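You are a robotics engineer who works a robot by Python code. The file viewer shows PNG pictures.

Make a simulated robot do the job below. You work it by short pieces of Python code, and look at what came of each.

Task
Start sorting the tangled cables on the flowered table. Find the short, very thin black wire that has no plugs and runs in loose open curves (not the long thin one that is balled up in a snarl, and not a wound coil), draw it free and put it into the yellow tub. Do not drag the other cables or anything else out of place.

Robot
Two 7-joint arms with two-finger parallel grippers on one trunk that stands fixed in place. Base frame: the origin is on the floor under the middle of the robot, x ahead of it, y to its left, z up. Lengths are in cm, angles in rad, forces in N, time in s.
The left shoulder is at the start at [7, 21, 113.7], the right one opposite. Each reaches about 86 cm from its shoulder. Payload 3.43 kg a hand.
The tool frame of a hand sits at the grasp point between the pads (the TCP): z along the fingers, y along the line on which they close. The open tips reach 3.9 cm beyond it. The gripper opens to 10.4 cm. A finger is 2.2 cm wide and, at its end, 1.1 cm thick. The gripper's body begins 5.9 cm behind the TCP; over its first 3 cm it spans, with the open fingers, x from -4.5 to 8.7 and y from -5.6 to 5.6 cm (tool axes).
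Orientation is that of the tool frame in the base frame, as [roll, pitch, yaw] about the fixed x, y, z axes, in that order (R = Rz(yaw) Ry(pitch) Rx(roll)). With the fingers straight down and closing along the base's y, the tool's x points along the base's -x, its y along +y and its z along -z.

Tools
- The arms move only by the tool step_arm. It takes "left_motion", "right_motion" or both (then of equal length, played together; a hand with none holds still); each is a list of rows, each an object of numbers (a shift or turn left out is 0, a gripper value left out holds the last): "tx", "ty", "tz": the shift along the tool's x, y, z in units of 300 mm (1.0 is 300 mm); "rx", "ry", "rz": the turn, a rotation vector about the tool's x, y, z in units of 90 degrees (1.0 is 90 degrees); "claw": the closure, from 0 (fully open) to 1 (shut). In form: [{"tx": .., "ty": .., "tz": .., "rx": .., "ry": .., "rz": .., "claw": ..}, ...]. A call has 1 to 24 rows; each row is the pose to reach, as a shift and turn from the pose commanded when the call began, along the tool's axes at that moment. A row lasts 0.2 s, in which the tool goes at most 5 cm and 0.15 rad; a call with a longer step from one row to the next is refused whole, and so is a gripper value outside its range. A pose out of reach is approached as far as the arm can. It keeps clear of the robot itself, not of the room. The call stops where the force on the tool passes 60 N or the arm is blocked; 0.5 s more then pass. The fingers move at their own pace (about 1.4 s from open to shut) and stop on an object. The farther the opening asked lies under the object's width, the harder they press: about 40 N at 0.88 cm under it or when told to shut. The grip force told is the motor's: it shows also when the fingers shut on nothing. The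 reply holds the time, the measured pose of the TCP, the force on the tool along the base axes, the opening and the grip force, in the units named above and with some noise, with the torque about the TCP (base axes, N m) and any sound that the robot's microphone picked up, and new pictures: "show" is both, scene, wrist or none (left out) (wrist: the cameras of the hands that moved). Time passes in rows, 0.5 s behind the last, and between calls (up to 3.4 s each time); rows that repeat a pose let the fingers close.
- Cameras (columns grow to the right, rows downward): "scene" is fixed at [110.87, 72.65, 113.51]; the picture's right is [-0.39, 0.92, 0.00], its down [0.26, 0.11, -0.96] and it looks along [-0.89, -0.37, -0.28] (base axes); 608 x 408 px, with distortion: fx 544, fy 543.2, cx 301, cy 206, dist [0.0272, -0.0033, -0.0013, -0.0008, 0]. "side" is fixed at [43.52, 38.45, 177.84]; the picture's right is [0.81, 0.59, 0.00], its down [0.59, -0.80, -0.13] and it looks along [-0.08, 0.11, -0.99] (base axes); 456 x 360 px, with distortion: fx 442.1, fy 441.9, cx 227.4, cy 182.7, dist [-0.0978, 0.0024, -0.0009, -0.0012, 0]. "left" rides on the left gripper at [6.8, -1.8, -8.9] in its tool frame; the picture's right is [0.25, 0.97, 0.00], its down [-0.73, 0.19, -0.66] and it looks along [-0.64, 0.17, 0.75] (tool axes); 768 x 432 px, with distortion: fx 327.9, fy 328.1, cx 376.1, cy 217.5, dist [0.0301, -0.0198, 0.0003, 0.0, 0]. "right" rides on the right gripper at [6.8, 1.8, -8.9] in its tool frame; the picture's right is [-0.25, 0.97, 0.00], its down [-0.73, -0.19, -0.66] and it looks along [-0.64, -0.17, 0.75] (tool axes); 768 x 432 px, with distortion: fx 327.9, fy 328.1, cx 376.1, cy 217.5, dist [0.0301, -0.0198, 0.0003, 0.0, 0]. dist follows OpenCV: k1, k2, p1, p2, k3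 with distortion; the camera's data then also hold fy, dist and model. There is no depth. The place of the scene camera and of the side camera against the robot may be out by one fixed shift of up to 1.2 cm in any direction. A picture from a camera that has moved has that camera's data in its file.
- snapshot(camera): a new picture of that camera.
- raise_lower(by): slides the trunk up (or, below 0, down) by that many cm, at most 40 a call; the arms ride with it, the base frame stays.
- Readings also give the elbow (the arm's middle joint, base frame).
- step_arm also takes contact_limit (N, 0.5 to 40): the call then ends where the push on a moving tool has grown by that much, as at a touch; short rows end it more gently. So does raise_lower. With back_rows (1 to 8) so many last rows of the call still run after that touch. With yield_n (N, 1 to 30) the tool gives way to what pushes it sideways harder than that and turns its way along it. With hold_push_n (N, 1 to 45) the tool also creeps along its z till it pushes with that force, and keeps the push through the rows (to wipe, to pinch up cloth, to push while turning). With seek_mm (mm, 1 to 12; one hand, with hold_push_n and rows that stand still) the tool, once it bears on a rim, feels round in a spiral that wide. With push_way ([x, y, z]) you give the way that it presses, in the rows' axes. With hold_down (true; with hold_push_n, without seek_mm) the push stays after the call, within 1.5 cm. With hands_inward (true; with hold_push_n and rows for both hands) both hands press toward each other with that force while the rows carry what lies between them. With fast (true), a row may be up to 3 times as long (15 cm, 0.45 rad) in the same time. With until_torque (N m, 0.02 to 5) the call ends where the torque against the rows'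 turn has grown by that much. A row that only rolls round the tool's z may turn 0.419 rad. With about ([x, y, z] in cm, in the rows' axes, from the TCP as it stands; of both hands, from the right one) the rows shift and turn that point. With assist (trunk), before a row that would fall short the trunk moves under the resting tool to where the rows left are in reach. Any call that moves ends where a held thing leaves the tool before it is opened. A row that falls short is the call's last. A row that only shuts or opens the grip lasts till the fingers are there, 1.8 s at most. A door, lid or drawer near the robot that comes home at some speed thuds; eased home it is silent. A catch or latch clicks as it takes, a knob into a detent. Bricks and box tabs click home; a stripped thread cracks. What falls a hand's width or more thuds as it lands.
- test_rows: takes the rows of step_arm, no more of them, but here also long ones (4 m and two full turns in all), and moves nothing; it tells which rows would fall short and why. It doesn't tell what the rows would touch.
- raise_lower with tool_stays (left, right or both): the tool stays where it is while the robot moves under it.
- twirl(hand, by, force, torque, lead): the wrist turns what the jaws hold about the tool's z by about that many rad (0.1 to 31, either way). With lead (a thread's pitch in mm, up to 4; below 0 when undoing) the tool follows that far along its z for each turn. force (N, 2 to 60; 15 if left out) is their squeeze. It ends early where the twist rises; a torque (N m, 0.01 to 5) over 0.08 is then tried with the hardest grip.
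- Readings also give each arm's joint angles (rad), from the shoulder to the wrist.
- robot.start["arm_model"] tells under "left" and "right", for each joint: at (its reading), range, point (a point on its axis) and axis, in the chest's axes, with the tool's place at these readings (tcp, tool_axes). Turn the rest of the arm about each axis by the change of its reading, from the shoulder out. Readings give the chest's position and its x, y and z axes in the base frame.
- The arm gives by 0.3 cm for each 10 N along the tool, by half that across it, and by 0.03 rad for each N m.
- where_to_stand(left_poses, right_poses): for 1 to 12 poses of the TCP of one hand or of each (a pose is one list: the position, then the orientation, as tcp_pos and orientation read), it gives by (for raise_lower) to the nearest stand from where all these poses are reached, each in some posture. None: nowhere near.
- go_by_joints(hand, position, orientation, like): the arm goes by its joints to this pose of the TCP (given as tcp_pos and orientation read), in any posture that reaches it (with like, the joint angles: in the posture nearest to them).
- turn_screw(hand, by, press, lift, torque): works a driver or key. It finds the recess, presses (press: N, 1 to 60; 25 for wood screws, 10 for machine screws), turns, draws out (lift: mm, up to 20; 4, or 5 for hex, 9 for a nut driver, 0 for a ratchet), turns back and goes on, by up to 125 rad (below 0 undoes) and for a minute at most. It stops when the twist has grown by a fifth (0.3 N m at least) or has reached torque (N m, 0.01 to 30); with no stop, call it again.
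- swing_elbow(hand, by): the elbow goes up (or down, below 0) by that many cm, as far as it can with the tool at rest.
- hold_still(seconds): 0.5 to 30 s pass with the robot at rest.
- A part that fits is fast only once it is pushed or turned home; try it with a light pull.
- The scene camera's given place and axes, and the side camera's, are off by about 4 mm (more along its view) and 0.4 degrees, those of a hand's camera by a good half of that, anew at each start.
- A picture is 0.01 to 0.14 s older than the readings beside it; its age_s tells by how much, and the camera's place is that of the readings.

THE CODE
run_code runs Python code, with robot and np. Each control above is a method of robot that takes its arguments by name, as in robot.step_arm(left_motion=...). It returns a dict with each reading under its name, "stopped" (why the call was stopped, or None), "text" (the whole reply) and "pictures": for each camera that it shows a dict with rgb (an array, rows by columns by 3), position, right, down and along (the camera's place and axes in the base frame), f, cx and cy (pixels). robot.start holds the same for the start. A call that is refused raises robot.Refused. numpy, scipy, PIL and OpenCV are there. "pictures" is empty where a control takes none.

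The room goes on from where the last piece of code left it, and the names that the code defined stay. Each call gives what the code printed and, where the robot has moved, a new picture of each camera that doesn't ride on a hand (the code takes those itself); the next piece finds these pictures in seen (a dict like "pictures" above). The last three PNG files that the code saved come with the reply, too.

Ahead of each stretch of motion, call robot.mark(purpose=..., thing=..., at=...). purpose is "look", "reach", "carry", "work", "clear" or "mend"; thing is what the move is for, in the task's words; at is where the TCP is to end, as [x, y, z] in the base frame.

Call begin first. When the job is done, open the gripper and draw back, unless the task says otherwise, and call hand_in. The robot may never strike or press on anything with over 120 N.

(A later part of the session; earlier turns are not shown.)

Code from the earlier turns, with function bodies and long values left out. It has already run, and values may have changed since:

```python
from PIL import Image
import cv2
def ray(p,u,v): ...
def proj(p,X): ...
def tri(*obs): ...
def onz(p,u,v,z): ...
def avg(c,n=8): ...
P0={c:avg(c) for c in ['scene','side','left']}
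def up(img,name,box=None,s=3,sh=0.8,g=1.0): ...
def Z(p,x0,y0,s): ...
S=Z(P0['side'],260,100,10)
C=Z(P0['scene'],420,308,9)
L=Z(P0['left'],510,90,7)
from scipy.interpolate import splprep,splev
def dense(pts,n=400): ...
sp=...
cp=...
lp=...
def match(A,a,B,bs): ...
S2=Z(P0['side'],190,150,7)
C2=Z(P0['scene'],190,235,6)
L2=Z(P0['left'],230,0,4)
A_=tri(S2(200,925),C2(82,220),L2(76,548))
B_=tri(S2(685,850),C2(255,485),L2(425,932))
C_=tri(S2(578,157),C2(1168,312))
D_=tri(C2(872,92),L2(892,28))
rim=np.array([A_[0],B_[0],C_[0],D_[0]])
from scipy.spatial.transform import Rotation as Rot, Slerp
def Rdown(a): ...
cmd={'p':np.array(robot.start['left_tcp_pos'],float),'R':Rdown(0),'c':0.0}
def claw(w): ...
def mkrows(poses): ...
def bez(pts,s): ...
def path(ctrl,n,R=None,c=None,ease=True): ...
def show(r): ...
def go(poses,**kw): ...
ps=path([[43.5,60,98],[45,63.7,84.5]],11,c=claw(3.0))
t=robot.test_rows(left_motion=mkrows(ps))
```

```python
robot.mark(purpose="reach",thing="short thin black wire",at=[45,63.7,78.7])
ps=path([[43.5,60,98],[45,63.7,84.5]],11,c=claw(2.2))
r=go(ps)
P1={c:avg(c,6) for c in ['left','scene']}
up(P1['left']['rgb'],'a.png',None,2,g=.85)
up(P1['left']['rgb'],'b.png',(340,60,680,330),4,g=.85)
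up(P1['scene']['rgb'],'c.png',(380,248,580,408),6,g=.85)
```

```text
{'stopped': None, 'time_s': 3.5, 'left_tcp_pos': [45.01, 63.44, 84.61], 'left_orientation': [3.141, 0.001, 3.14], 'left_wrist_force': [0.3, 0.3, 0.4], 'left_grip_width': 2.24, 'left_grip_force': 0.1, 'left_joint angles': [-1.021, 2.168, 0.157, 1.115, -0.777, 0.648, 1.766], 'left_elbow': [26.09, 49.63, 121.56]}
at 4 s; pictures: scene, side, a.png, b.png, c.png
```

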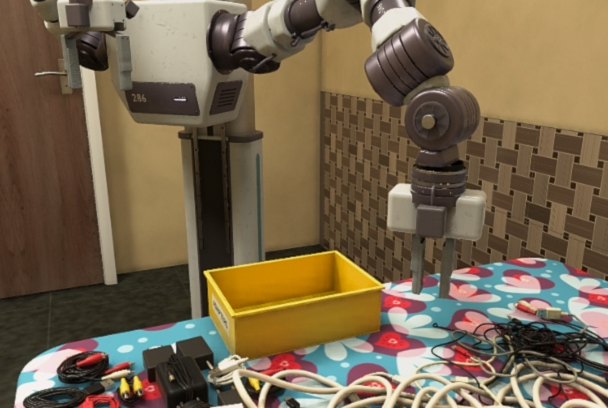

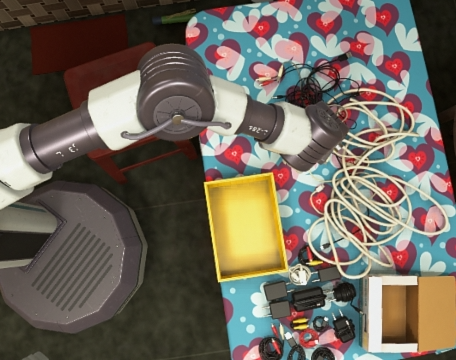

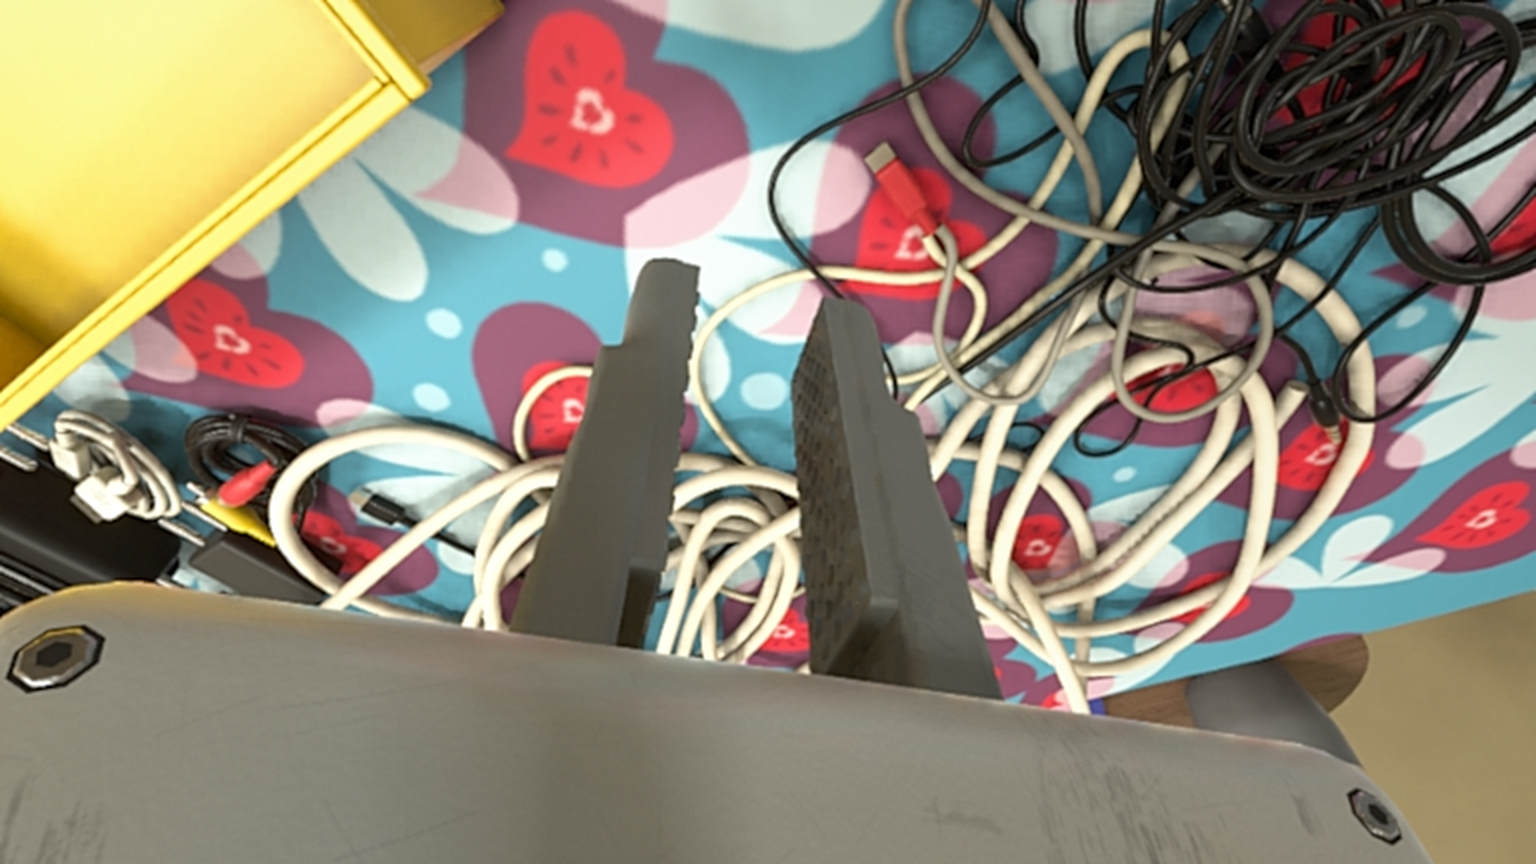

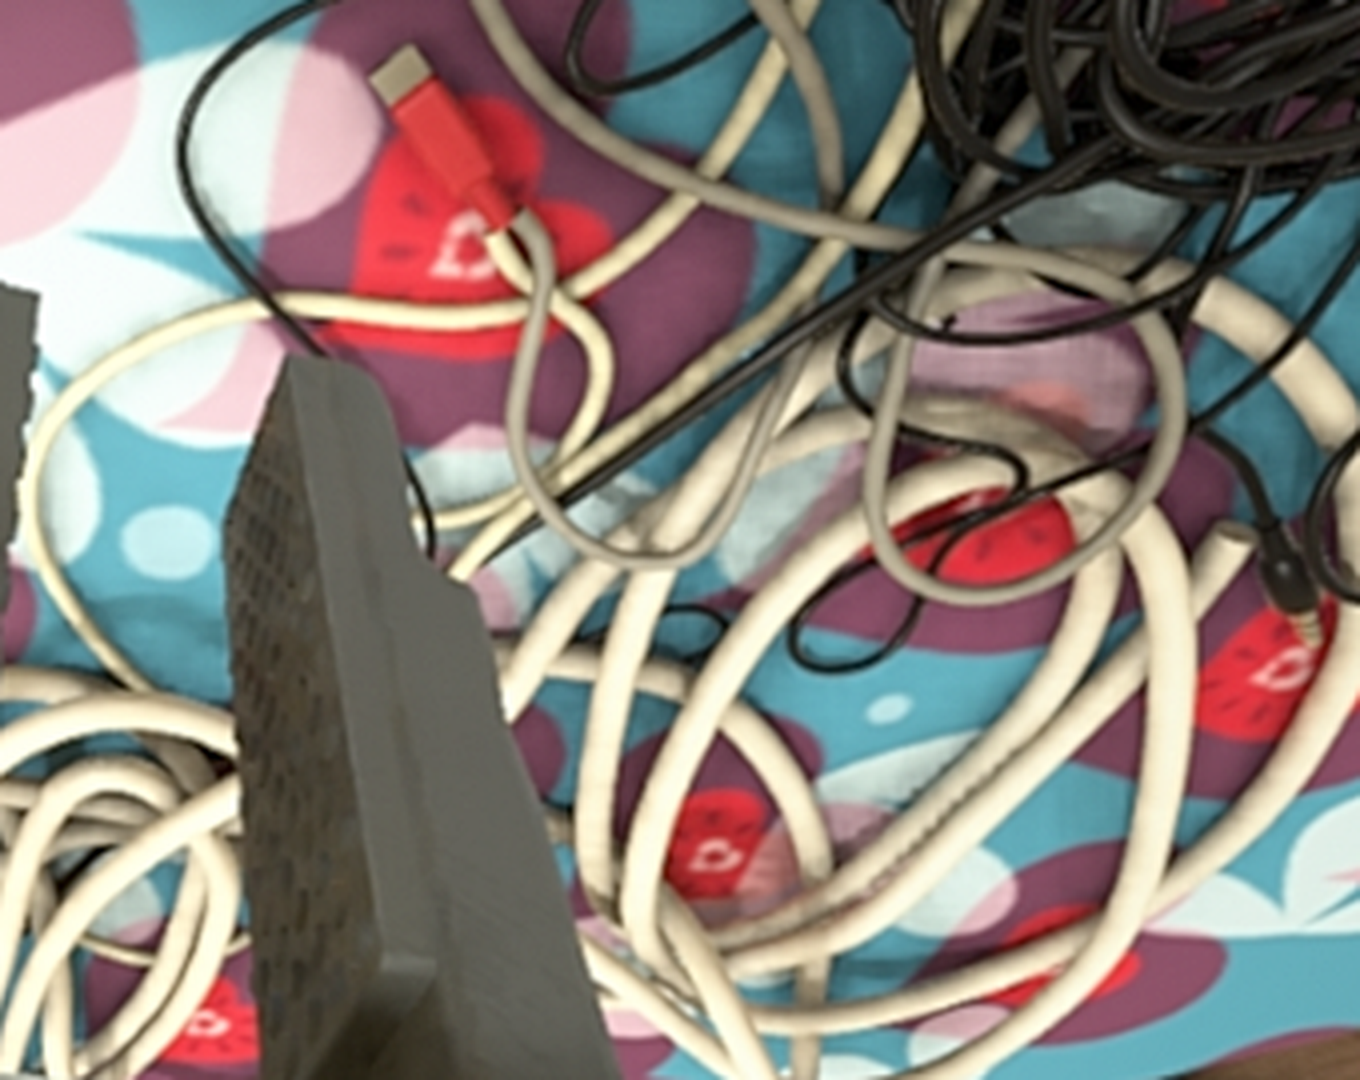

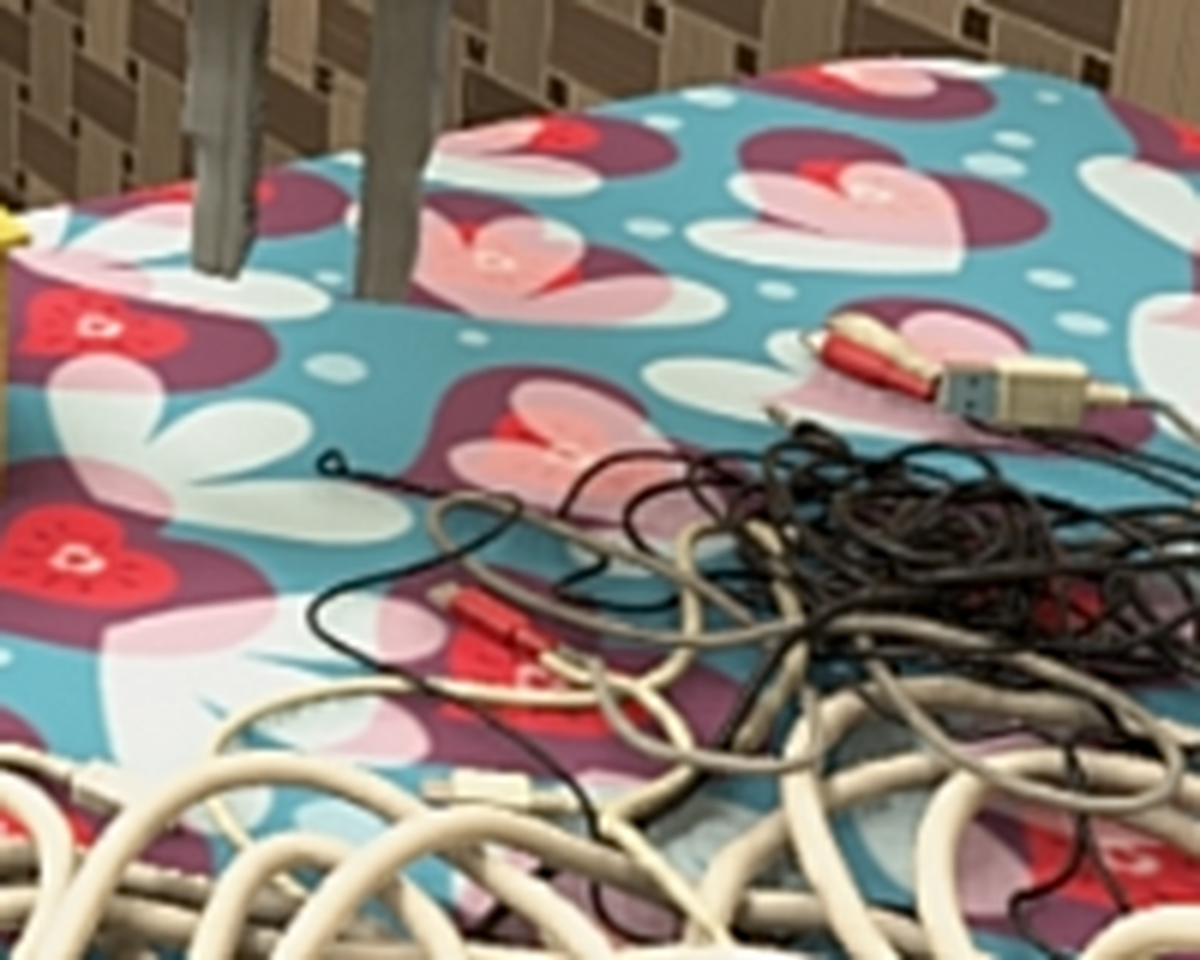

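```python
H=Z(P1['left'],0,0,2);H4=Z(P1['left'],340,60,4)
print(P1['left']['position'])
print('heart',tri(S2(634,180),C2(1216,636),H(592,112)),onz(*H(592,112),74.8))
print('dot',tri(S2(735,280),C2(1133,735),H(554,260)),onz(*H(554,260),74.8))
print('heart2',tri(H4(465,250),L(365,560)),tri(H4(465,250),S(495,450)))
print('cross cream',tri(H4(275,305),L(200,607)),tri(H4(275,305),C(272,487)))
print('cross grey',tri(H(908,88),L(418,348)),tri(H(908,88),C(322,292)))
for a in [(300,12),(240,48),(200,95),(182,160),(197,215),(230,262),(275,305)]:
    print(a,onz(*H4(*a),74.95))
im=cv2.resize(P1['left']['rgb'],None,fx=3,fy=3,interpolation=cv2.INTER_CUBIC)
g=np.array([44.9,63.8,74.8])
for s in (1,-1):
    q=[g+[dx,s*dy,0] for dx,dy in [(-1.1,1.1),(1.1,1.1),(1.1,2.2),(-1.1,2.2)]]
    cv2.polylines(im,[((proj(P1['left'],q)+.5)*3).astype(np.int32)],True,(0,255,0),2)
    t=np.array(r['left_tcp_pos'])-[0,0,3.9]
    q=[t+[dx,s*dy,0] for dx,dy in [(-1.1,1.1),(1.1,1.1),(1.1,2.2),(-1.1,2.2)]]
    cv2.polylines(im,[((proj(P1['left'],q)+.5)*3).astype(np.int32)],True,(0,0,255),2)
Image.fromarray(im[0:800,800:1700]).save('a.png')
print(robot.snapshot(camera='left')['text'])
```

```text
[38.17 61.66 93.64]
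heart (array([44.28, 58.48, 74.65]), [0.23, 0.14, 0.3]) [44.13 58.79 74.8 ]
dot (array([48.97, 57.74, 74.54]), [0.24, 0.15, 0.28]) [48.68 58.05 74.8 ]
heart2 (array([45.54, 68.7 , 74.34]), [0.07, 0.07]) (array([45.68, 68.67, 74.19]), [0.08, 0.08])
cross cream (array([46.99, 66.03, 74.77]), [0.04, 0.04]) (array([46.93, 66.23, 74.93]), [0.24, 0.24])
cross grey (array([41.47, 66.76, 74.55]), [0.07, 0.07]) (array([41.44, 66.5 , 75.19]), [0.07, 0.07])
(300, 12) [42.83 64.98 74.95]
(240, 48) [43.46 64.34 74.95]
(200, 95) [44.19 63.99 74.95]
(182, 160) [45.13 63.99 74.95]
(197, 215) [45.86 64.42 74.95]
(230, 262) [46.44 65.11 74.95]
(275, 305) [46.95 65.99 74.95]
taken
at 4 s; pictures: a.png
```

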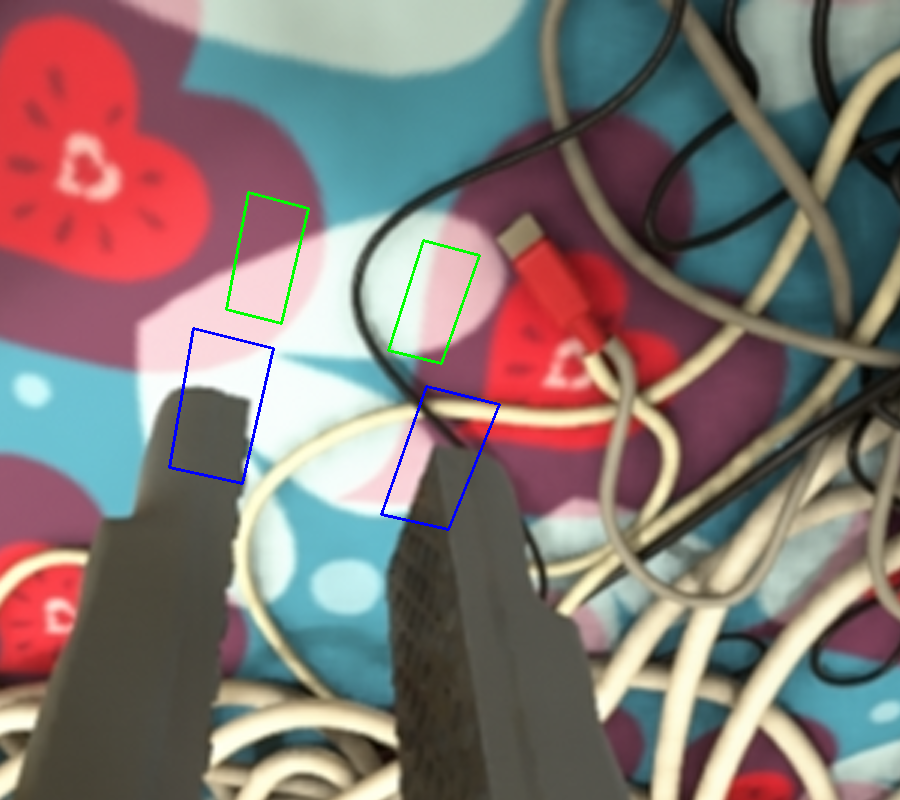

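```python
cmd['p']=np.array(r['left_tcp_pos'],float)
g=np.array([44.75,64.0])
zs=[83.6,82.6,81.6,80.6,79.9,79.45,79.15]+list(np.arange(79.0,77.3,-0.11))
p0=cmd['p'][:2].copy()
ps=[(np.r_[p0+(g-p0)*min(1,(i+1)/4),z],cmd['R'],None) for i,z in enumerate(zs)]
print(len(ps))
robot.mark(purpose="reach",thing="short thin black wire",at=[44.75,64.0,78.5])
r=go(ps,contact_limit=3)
P2={c:avg(c,6) for c in ['left','scene']}
up(P2['left']['rgb'],'a.png',None,2,g=.85)
up(P2['left']['rgb'],'b.png',(270,30,570,270),4,g=.85)
up(P2['scene']['rgb'],'c.png',(390,308,510,408),9,g=.85)
```

```text
23
{'stopped': None, 'time_s': 6.1, 'left_tcp_pos': [44.64, 63.97, 79.67], 'left_orientation': [3.141, 0.0, 3.14], 'left_wrist_force': [0.3, -0.6, 0.4], 'left_grip_width': 2.24, 'left_grip_force': 0.2, 'left_joint angles': [-1.141, 2.279, -0.171, 1.133, -0.206, 0.702, 2.14], 'left_elbow': [28.8, 48.37, 120.32]}
at 6 s; pictures: scene, side, a.png, b.png, c.png
```

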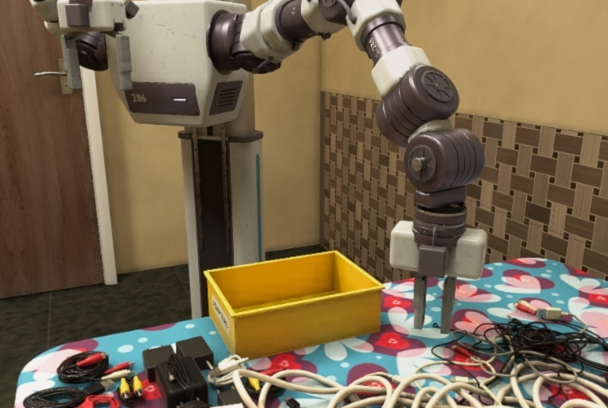

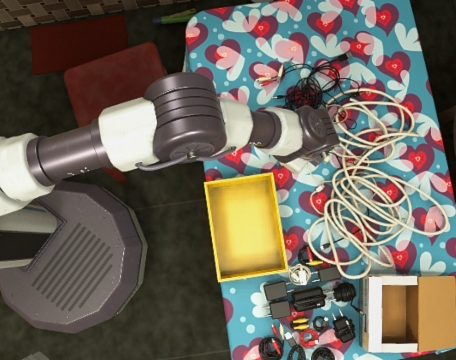

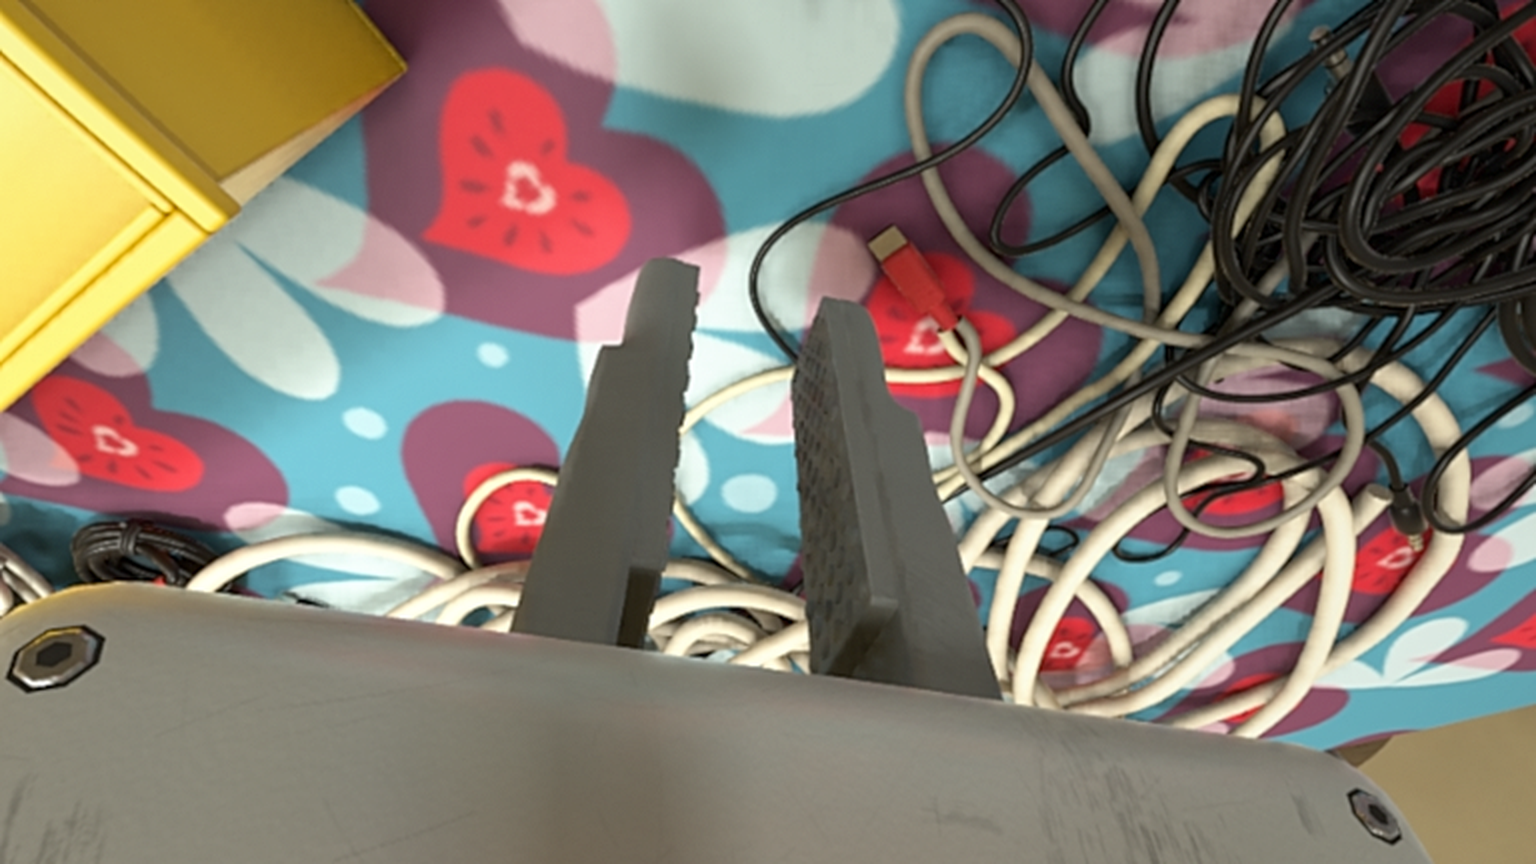

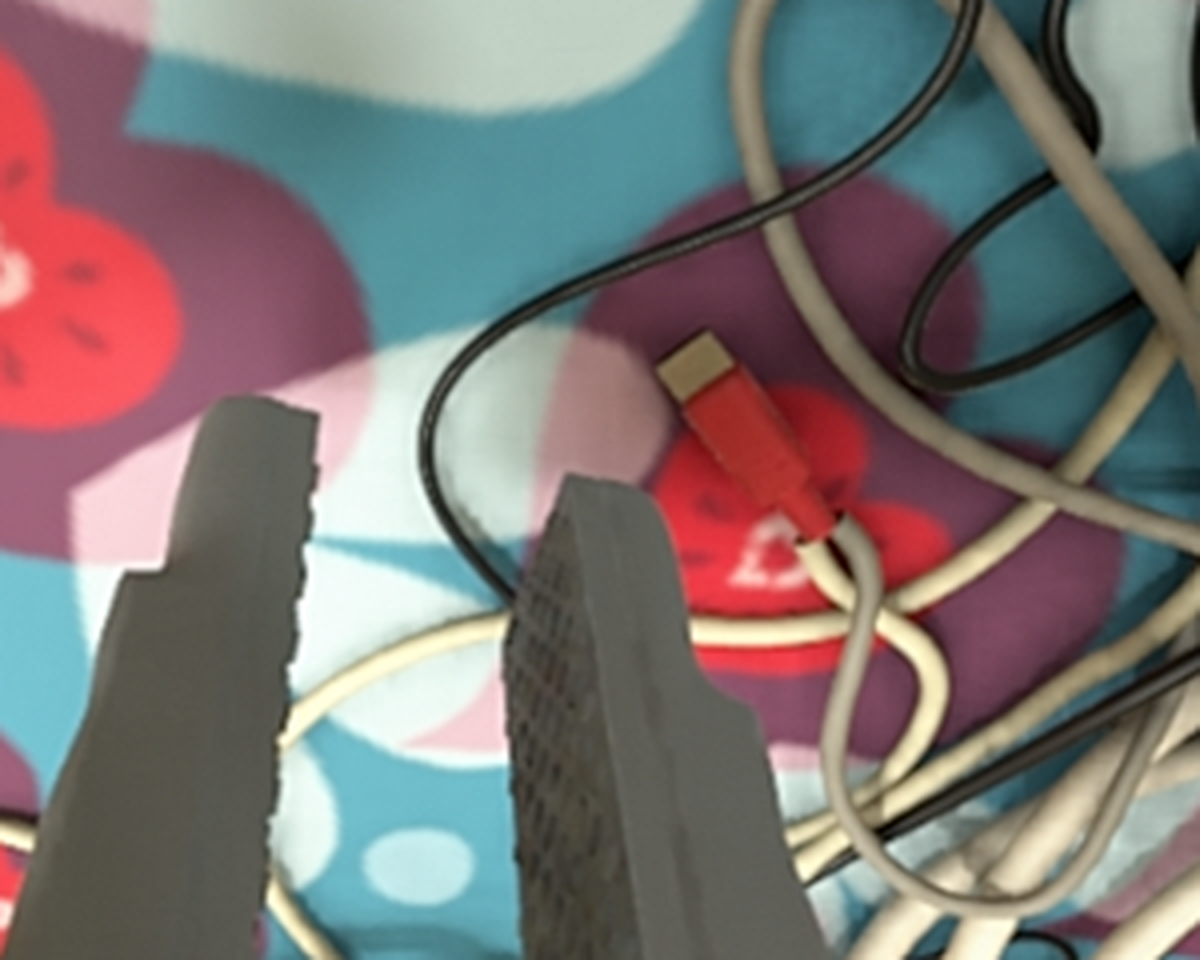

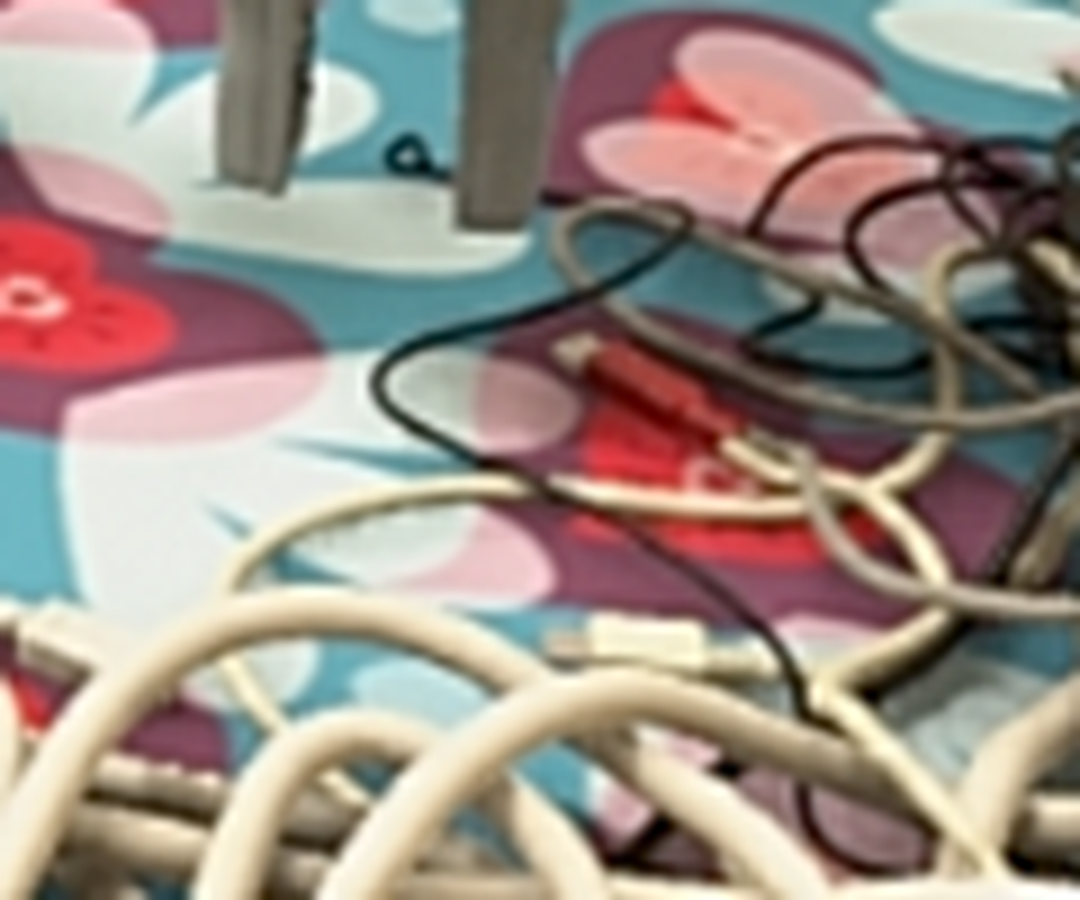

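```python
print(r['text']);print(r.keys())
Hh=Z(P2['left'],270,30,4);Cc=Z(P2['scene'],390,308,9);H2=Z(P2['left'],0,0,2)
print(P2['left']['position'])
print('heart',tri(H(592,112),H2(528,188)),tri(H2(528,188),C2(1216,636)),tri(H2(528,188),S2(634,180)))
tp=np.array(r['left_tcp_pos'])
for d in [0,1,1.5,2,2.5,3,3.9]:
    q=[tp+[0.7,1.6,-d],tp+[0.7,-1.6,-d]]
    q2=[tp+[-0.7,1.12,-d],tp+[-0.7,-1.12,-d]]
    print(d,((proj(P2['scene'],q)+.5-[390,308])*9).round().tolist(),((proj(P2['left'],q2)+.5-[270,30])*4).round().tolist())
```

```text
time_s: 6.1
left_tcp_pos: [44.64, 63.97, 79.67]
left_orientation: [3.141, 0.0, 3.14]
left_wrist_force: [0.3, -0.6, 0.4]
left_ft_torque: [-0.01, -0.02, 0.0]
left_grip_width: 2.24
left_grip_force: 0.2
left_joint angles: [-1.141, 2.279, -0.171, 1.133, -0.206, 0.702, 2.14]
left_elbow: [28.8, 48.37, 120.32]
left hand out of reach, approached as far as the arm can: row 6 (row 6: joint 1 at its end (1 is at the shoulder); short by 0.3 cm and 0.0 rad)
right_tcp_pos: [30.91, 0.56, 109.29]
right_orientation: [-3.139, -0.001, -3.139]
right_wrist_force: [-0.2, -0.4, -0.7]
right_ft_torque: [-0.02, 0.0, 0.02]
right_grip_width: 10.37
right_grip_force: 0.0
right_joint angles: [2.372, 0.168, -1.525, 2.176, -1.189, 0.73, -2.538]
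right_elbow: [31.52, -24.0, 139.26]
left joints allow a turn about the tool's z of: [5.061, -1.047]
trunk travel left (down, up): [-63.1, 30.9]
chest position: [0.42, 0.32, 113.58]
chest axes: [[1.0, 0.0, -0.0035], [0.0, 1.0, -0.0021], [0.0035, 0.0021, 1.0]]
dict_keys(['stopped', 'text', 'time_s', 'left_tcp_pos', 'left_orientation', 'left_wrist_force', 'left_ft_torque', 'left_grip_width', 'left_grip_force', 'left_joint angles', 'left_elbow', 'left hand out of reach, approached as far as the arm can', 'right_tcp_pos', 'right_orientation', 'right_wrist_force', 'right_ft_torque', 'right_grip_width', 'right_grip_force', 'right_joint angles', 'right_elbow', "left joints allow a turn about the tool's z of", 'trunk travel left (down, up)', 'chest position', 'chest axes', 'pictures'])
[37.9  62.27 88.56]
heart (array([44.65, 58.63, 73.28]), [0.08, 0.08]) (array([44.15, 58.68, 74.63]), [0.32, 0.32]) (array([44.52, 58.62, 73.43]), [0.15, 0.15])
0 [[518.0, 129.0], [293.0, 87.0]] [[569.0, 647.0], [307.0, 591.0]]
1 [[513.0, 191.0], [289.0, 149.0]] [[560.0, 581.0], [315.0, 526.0]]
1.5 [[511.0, 223.0], [287.0, 180.0]] [[556.0, 550.0], [318.0, 497.0]]
2 [[508.0, 254.0], [284.0, 210.0]] [[552.0, 522.0], [321.0, 469.0]]
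2.5 [[506.0, 285.0], [282.0, 241.0]] [[548.0, 495.0], [324.0, 443.0]]
3 [[503.0, 316.0], [280.0, 271.0]] [[545.0, 470.0], [327.0, 419.0]]
3.9 [[499.0, 371.0], [277.0, 326.0]] [[539.0, 428.0], [332.0, 378.0]]
at 6 s; pictures: none, as the robot has not moved
```

```python
robot.mark(purpose="reach",thing="short thin black wire",at=[44.75,64.0,76.9])
r=robot.raise_lower(by=-7,tool_stays='left');print(r['text'])
cmd['p']=np.array(r['left_tcp_pos'],float)
def go(poses,**kw):
    r=robot.step_arm(left_motion=mkrows(poses),**kw)
    short=[k for k in r if 'reach' in k]
    if r['stopped'] is None and not short: cmd['p']=np.array(poses[-1][0],float);cmd['R']=poses[-1][1]
    else: cmd['p']=np.array(r['left_tcp_pos'],float);cmd['R']=Rot.from_euler('xyz',r['left_orientation'])
    print('\n'.join(l for l in r['text'].split('\n') if not l.startswith(('right','chest'))));return r
P3={c:avg(c,6) for c in ['left','scene']}
up(P3['left']['rgb'],'b.png',(270,30,570,270),4,g=.85)
up(P3['scene']['rgb'],'c.png',(390,308,510,408),9,g=.85)
print(robot.test_rows(left_motion=mkrows([(cmd['p']-[0,0,d],cmd['R'],None) for d in (1,2,3,3.6)]))['text'])
```

```text
time_s: 7.8
left_tcp_pos: [44.46, 63.99, 79.73]
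left_orientation: [3.141, 0.001, 3.14]
left_wrist_force: [0.2, -0.5, -0.4]
left_ft_torque: [-0.01, 0.01, 0.0]
left_grip_width: 2.24
left_grip_force: 0.0
left_joint angles: [-0.92, 2.323, -0.293, 1.215, -0.272, 0.77, 2.105]
left_elbow: [27.73, 47.58, 118.45]
right_tcp_pos: [30.98, 0.63, 102.35]
right_orientation: [-3.139, -0.001, -3.139]
right_wrist_force: [-0.4, 0.4, -0.1]
right_ft_torque: [0.0, 0.02, 0.0]
right_grip_width: 10.37
right_grip_force: 0.1
right_joint angles: [2.37, 0.169, -1.524, 2.173, -1.192, 0.731, -2.543]
right_elbow: [31.71, -23.74, 132.18]
trunk travel left (down, up): [-56.1, 37.9]
chest position: [0.38, 0.24, 106.72]
chest axes: [[1.0, 0.0, -0.0032], [0.0, 1.0, -0.0023], [0.0032, 0.0023, 1.0]]
every row is in reach
at 8 s; pictures: scene, side, b.png, c.png
```

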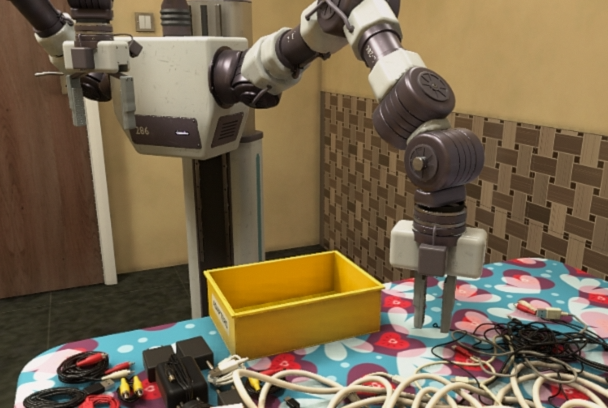

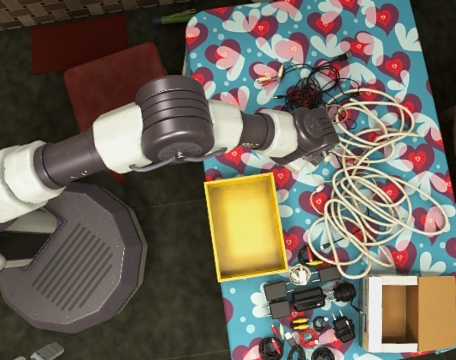

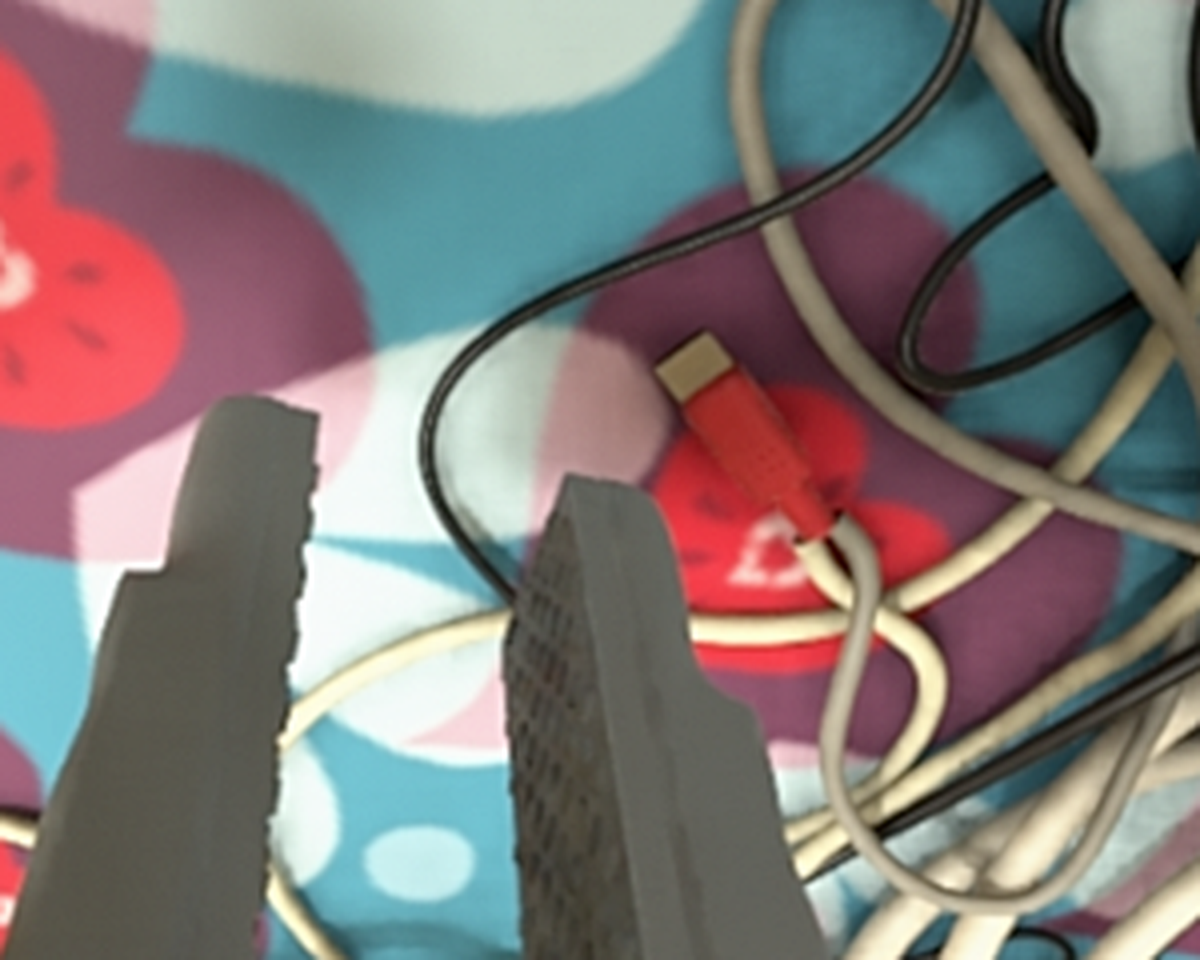

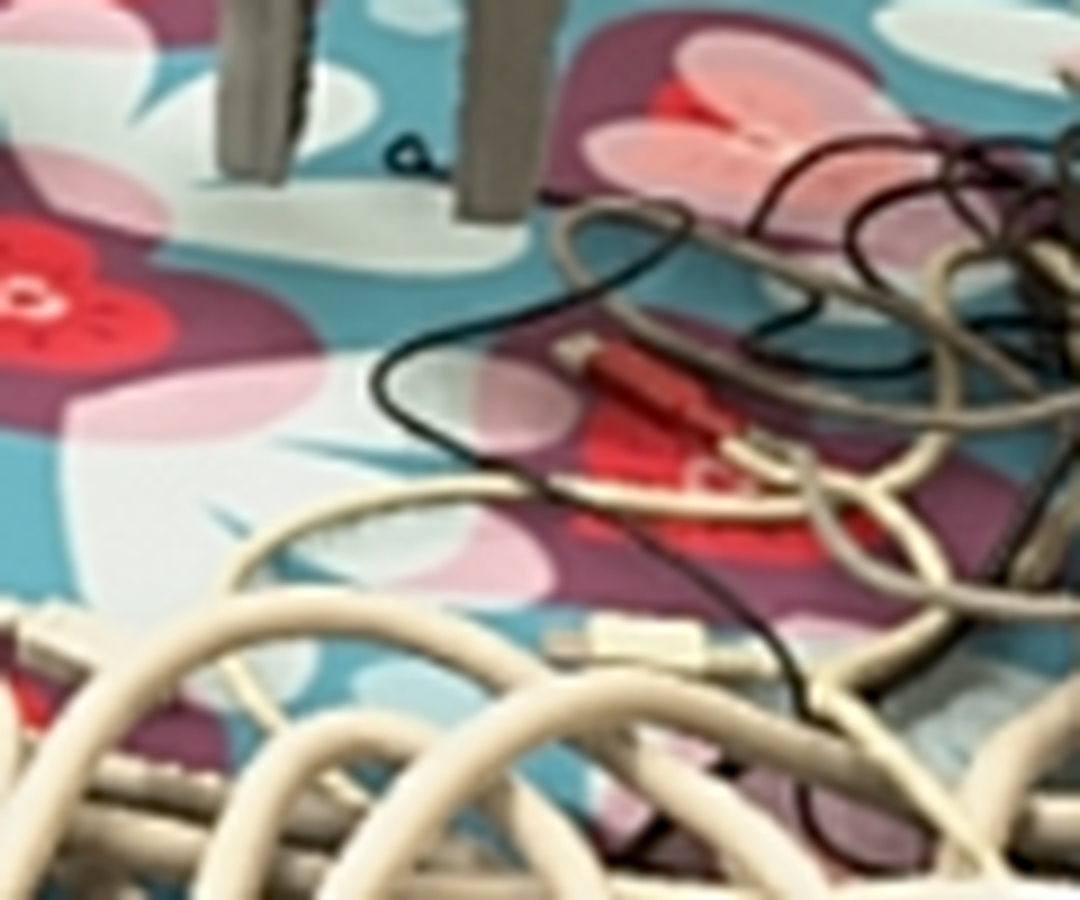

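```python
H3=Z(P3['left'],270,30,4)
print('heart2',tri(H4(465,250),L(365,560),Hh(772,555),H3(772,553)))
print('plug tip',tri(H4(400,76),L(350,437),Hh(697,368),H3(695,368)))
print('grey cross',tri(H(908,88),L(418,348),Hh(772,208),H3(770,210)))
for z in (73.8,74.3,74.8):
    print(z,[onz(*H3(*a),z)[:2].tolist() for a in [(560,293),(480,345),(437,400),(428,460),(450,530),(505,595)]],'cream',onz(*H3(480,628),z+.1),'plug',onz(*H3(660,372),z+.2))
```

```text
heart2 (array([45.61, 68.88, 74.11]), [0.13, 0.04, 0.06, 0.12])
plug tip (array([43.36, 66.86, 74.37]), [0.14, 0.07, 0.1, 0.1])
grey cross (array([41.52, 66.94, 74.36]), [0.15, 0.05, 0.1, 0.11])
73.8 [[43.05, 65.27], [43.87, 64.55], [44.67, 64.24], [45.48, 64.33], [46.39, 64.87], [47.18, 65.86]] cream [47.73 65.66 73.9 ] plug [43.58 66.67 74.  ]
74.3 [[42.87, 65.17], [43.66, 64.47], [44.43, 64.17], [45.21, 64.26], [46.09, 64.78], [46.86, 65.74]] cream [47.39 65.54 74.4 ] plug [43.38 66.52 74.5 ]
74.8 [[42.68, 65.07], [43.45, 64.4], [44.2, 64.11], [44.95, 64.2], [45.8, 64.69], [46.54, 65.62]] cream [47.04 65.43 74.9 ] plug [43.17 66.37 75.  ]
at 8 s; pictures: none, as the robot has not moved
```

```python
g=np.array([44.85,64.15])
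zs=[79.1,78.55,78.2]+list(np.arange(78.05,76.1,-0.095))
p0=cmd['p'][:2].copy()
ps=[(np.r_[p0+(g-p0)*min(1,(i+1)/3),z],cmd['R'],None) for i,z in enumerate(zs)]
print(len(ps))
robot.mark(purpose="reach",thing="short thin black wire",at=[44.85,64.15,77.0])
r=go(ps,contact_limit=2.5)
P4={c:avg(c,6) for c in ['left','scene']}
up(P4['left']['rgb'],'b.png',(270,30,570,270),4,g=.85)
up(P4['scene']['rgb'],'c.png',(390,308,510,408),9,g=.85)
```

```text
24
time_s: 12.8
left_tcp_pos: [45.06, 64.29, 76.45]
left_orientation: [3.141, 0.001, 3.14]
left_wrist_force: [-0.2, 0.0, 2.1]
left_ft_torque: [-0.03, -0.04, -0.02]
left_grip_width: 2.24
left_grip_force: 0.1
left_joint angles: [-1.037, 2.299, -0.223, 1.152, -0.248, 0.752, 2.117]
left_elbow: [28.51, 48.1, 116.01]
left joints allow a turn about the tool's z of: [5.585, -1.396]
trunk travel left (down, up): [-56.1, 37.9]
stopped in row 22 (left hand): the force on the tool changed by as much as was asked; the commanded pose now lies on the row's line, as far along as the tool got
at 13 s; pictures: scene, side, b.png, c.png
```

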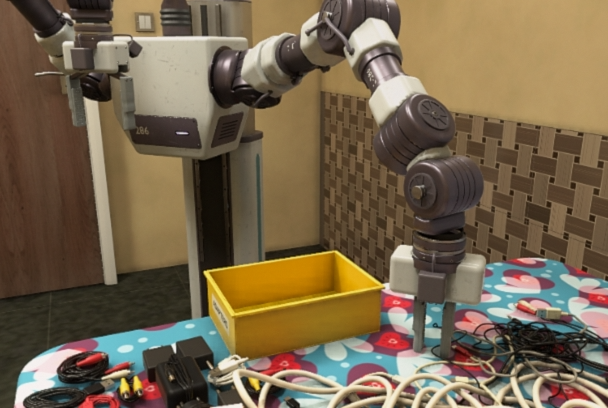

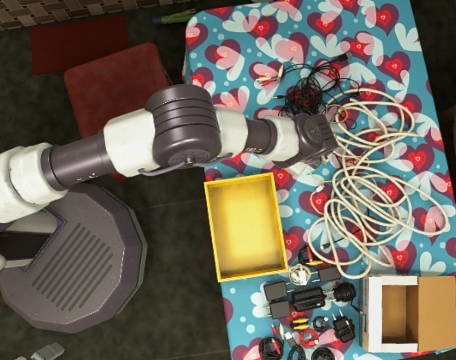

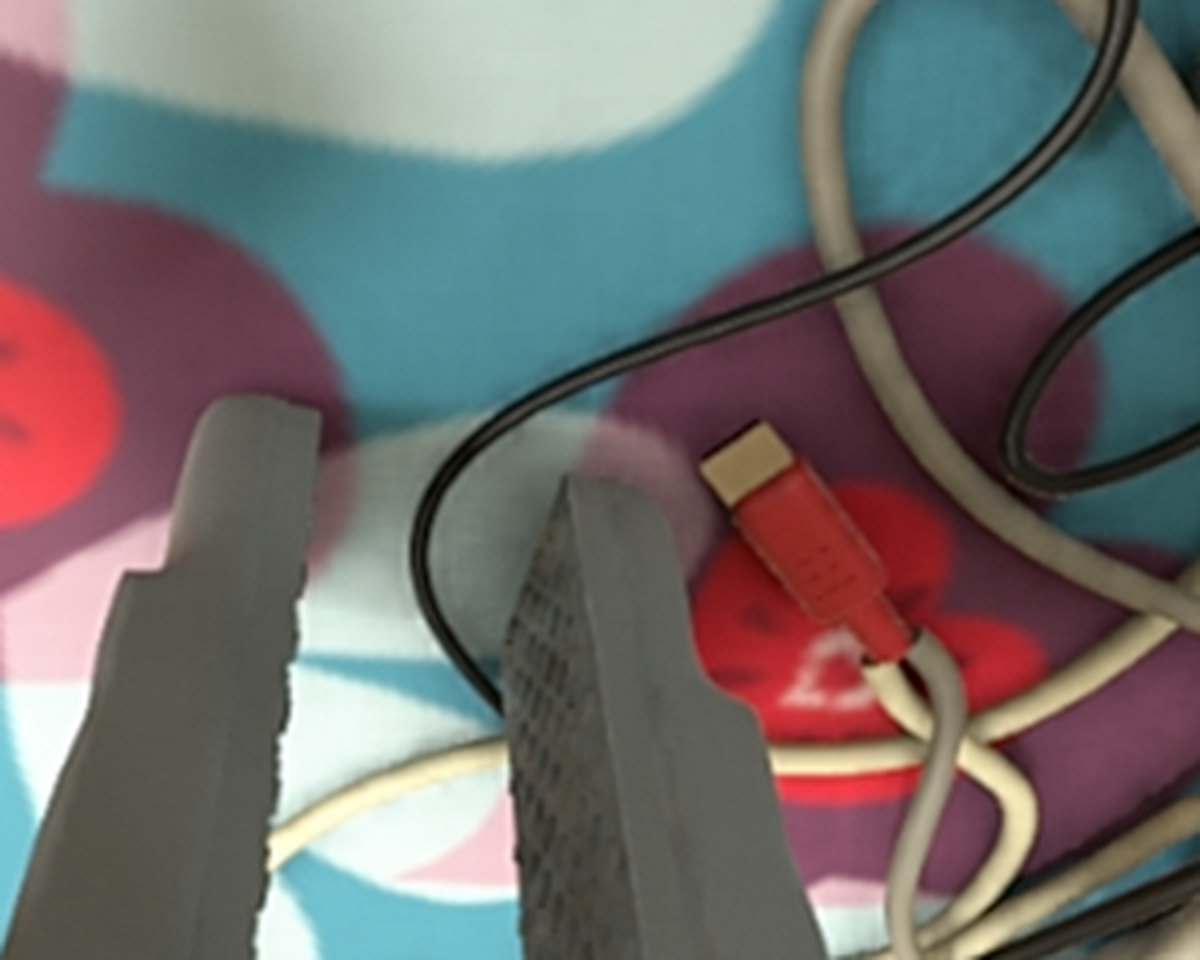

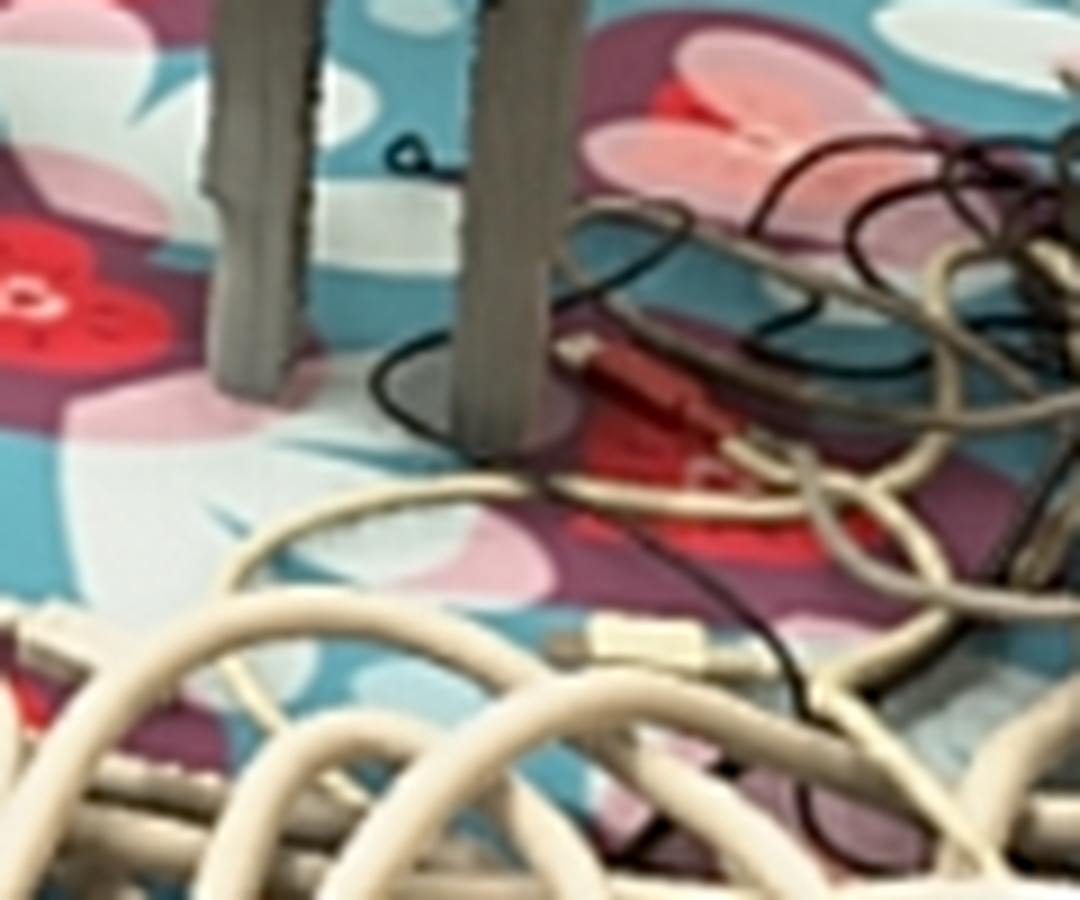

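```python
robot.mark(purpose="reach",thing="short thin black wire",at=list(cmd['p']))
r=go([(cmd['p'],cmd['R'],1.0)])
P5={c:avg(c,6) for c in ['left','scene']}
up(P5['left']['rgb'],'a.png',None,2,g=.85)
up(P5['left']['rgb'],'b.png',(270,30,570,270),4,g=.85)
up(P5['scene']['rgb'],'c.png',(390,308,510,408),9,g=.85)
```

```text
time_s: 13.8
left_tcp_pos: [45.03, 64.29, 76.43]
left_orientation: [-3.14, 0.0, 3.14]
left_wrist_force: [-0.3, -0.2, 0.4]
left_mean force: [-0.12, 0.04, 0.3]
left_ft_torque: [0.0, 0.0, 0.04]
left_grip_width: 0.05
left_grip_force: 39.9
left_joint angles: [-1.037, 2.299, -0.223, 1.152, -0.25, 0.754, 2.117]
left_elbow: [28.51, 48.1, 116.01]
left joints allow a turn about the tool's z of: [5.585, -1.396]
trunk travel left (down, up): [-56.1, 37.9]
at 14 s; pictures: scene, side, a.png, b.png, c.png
```

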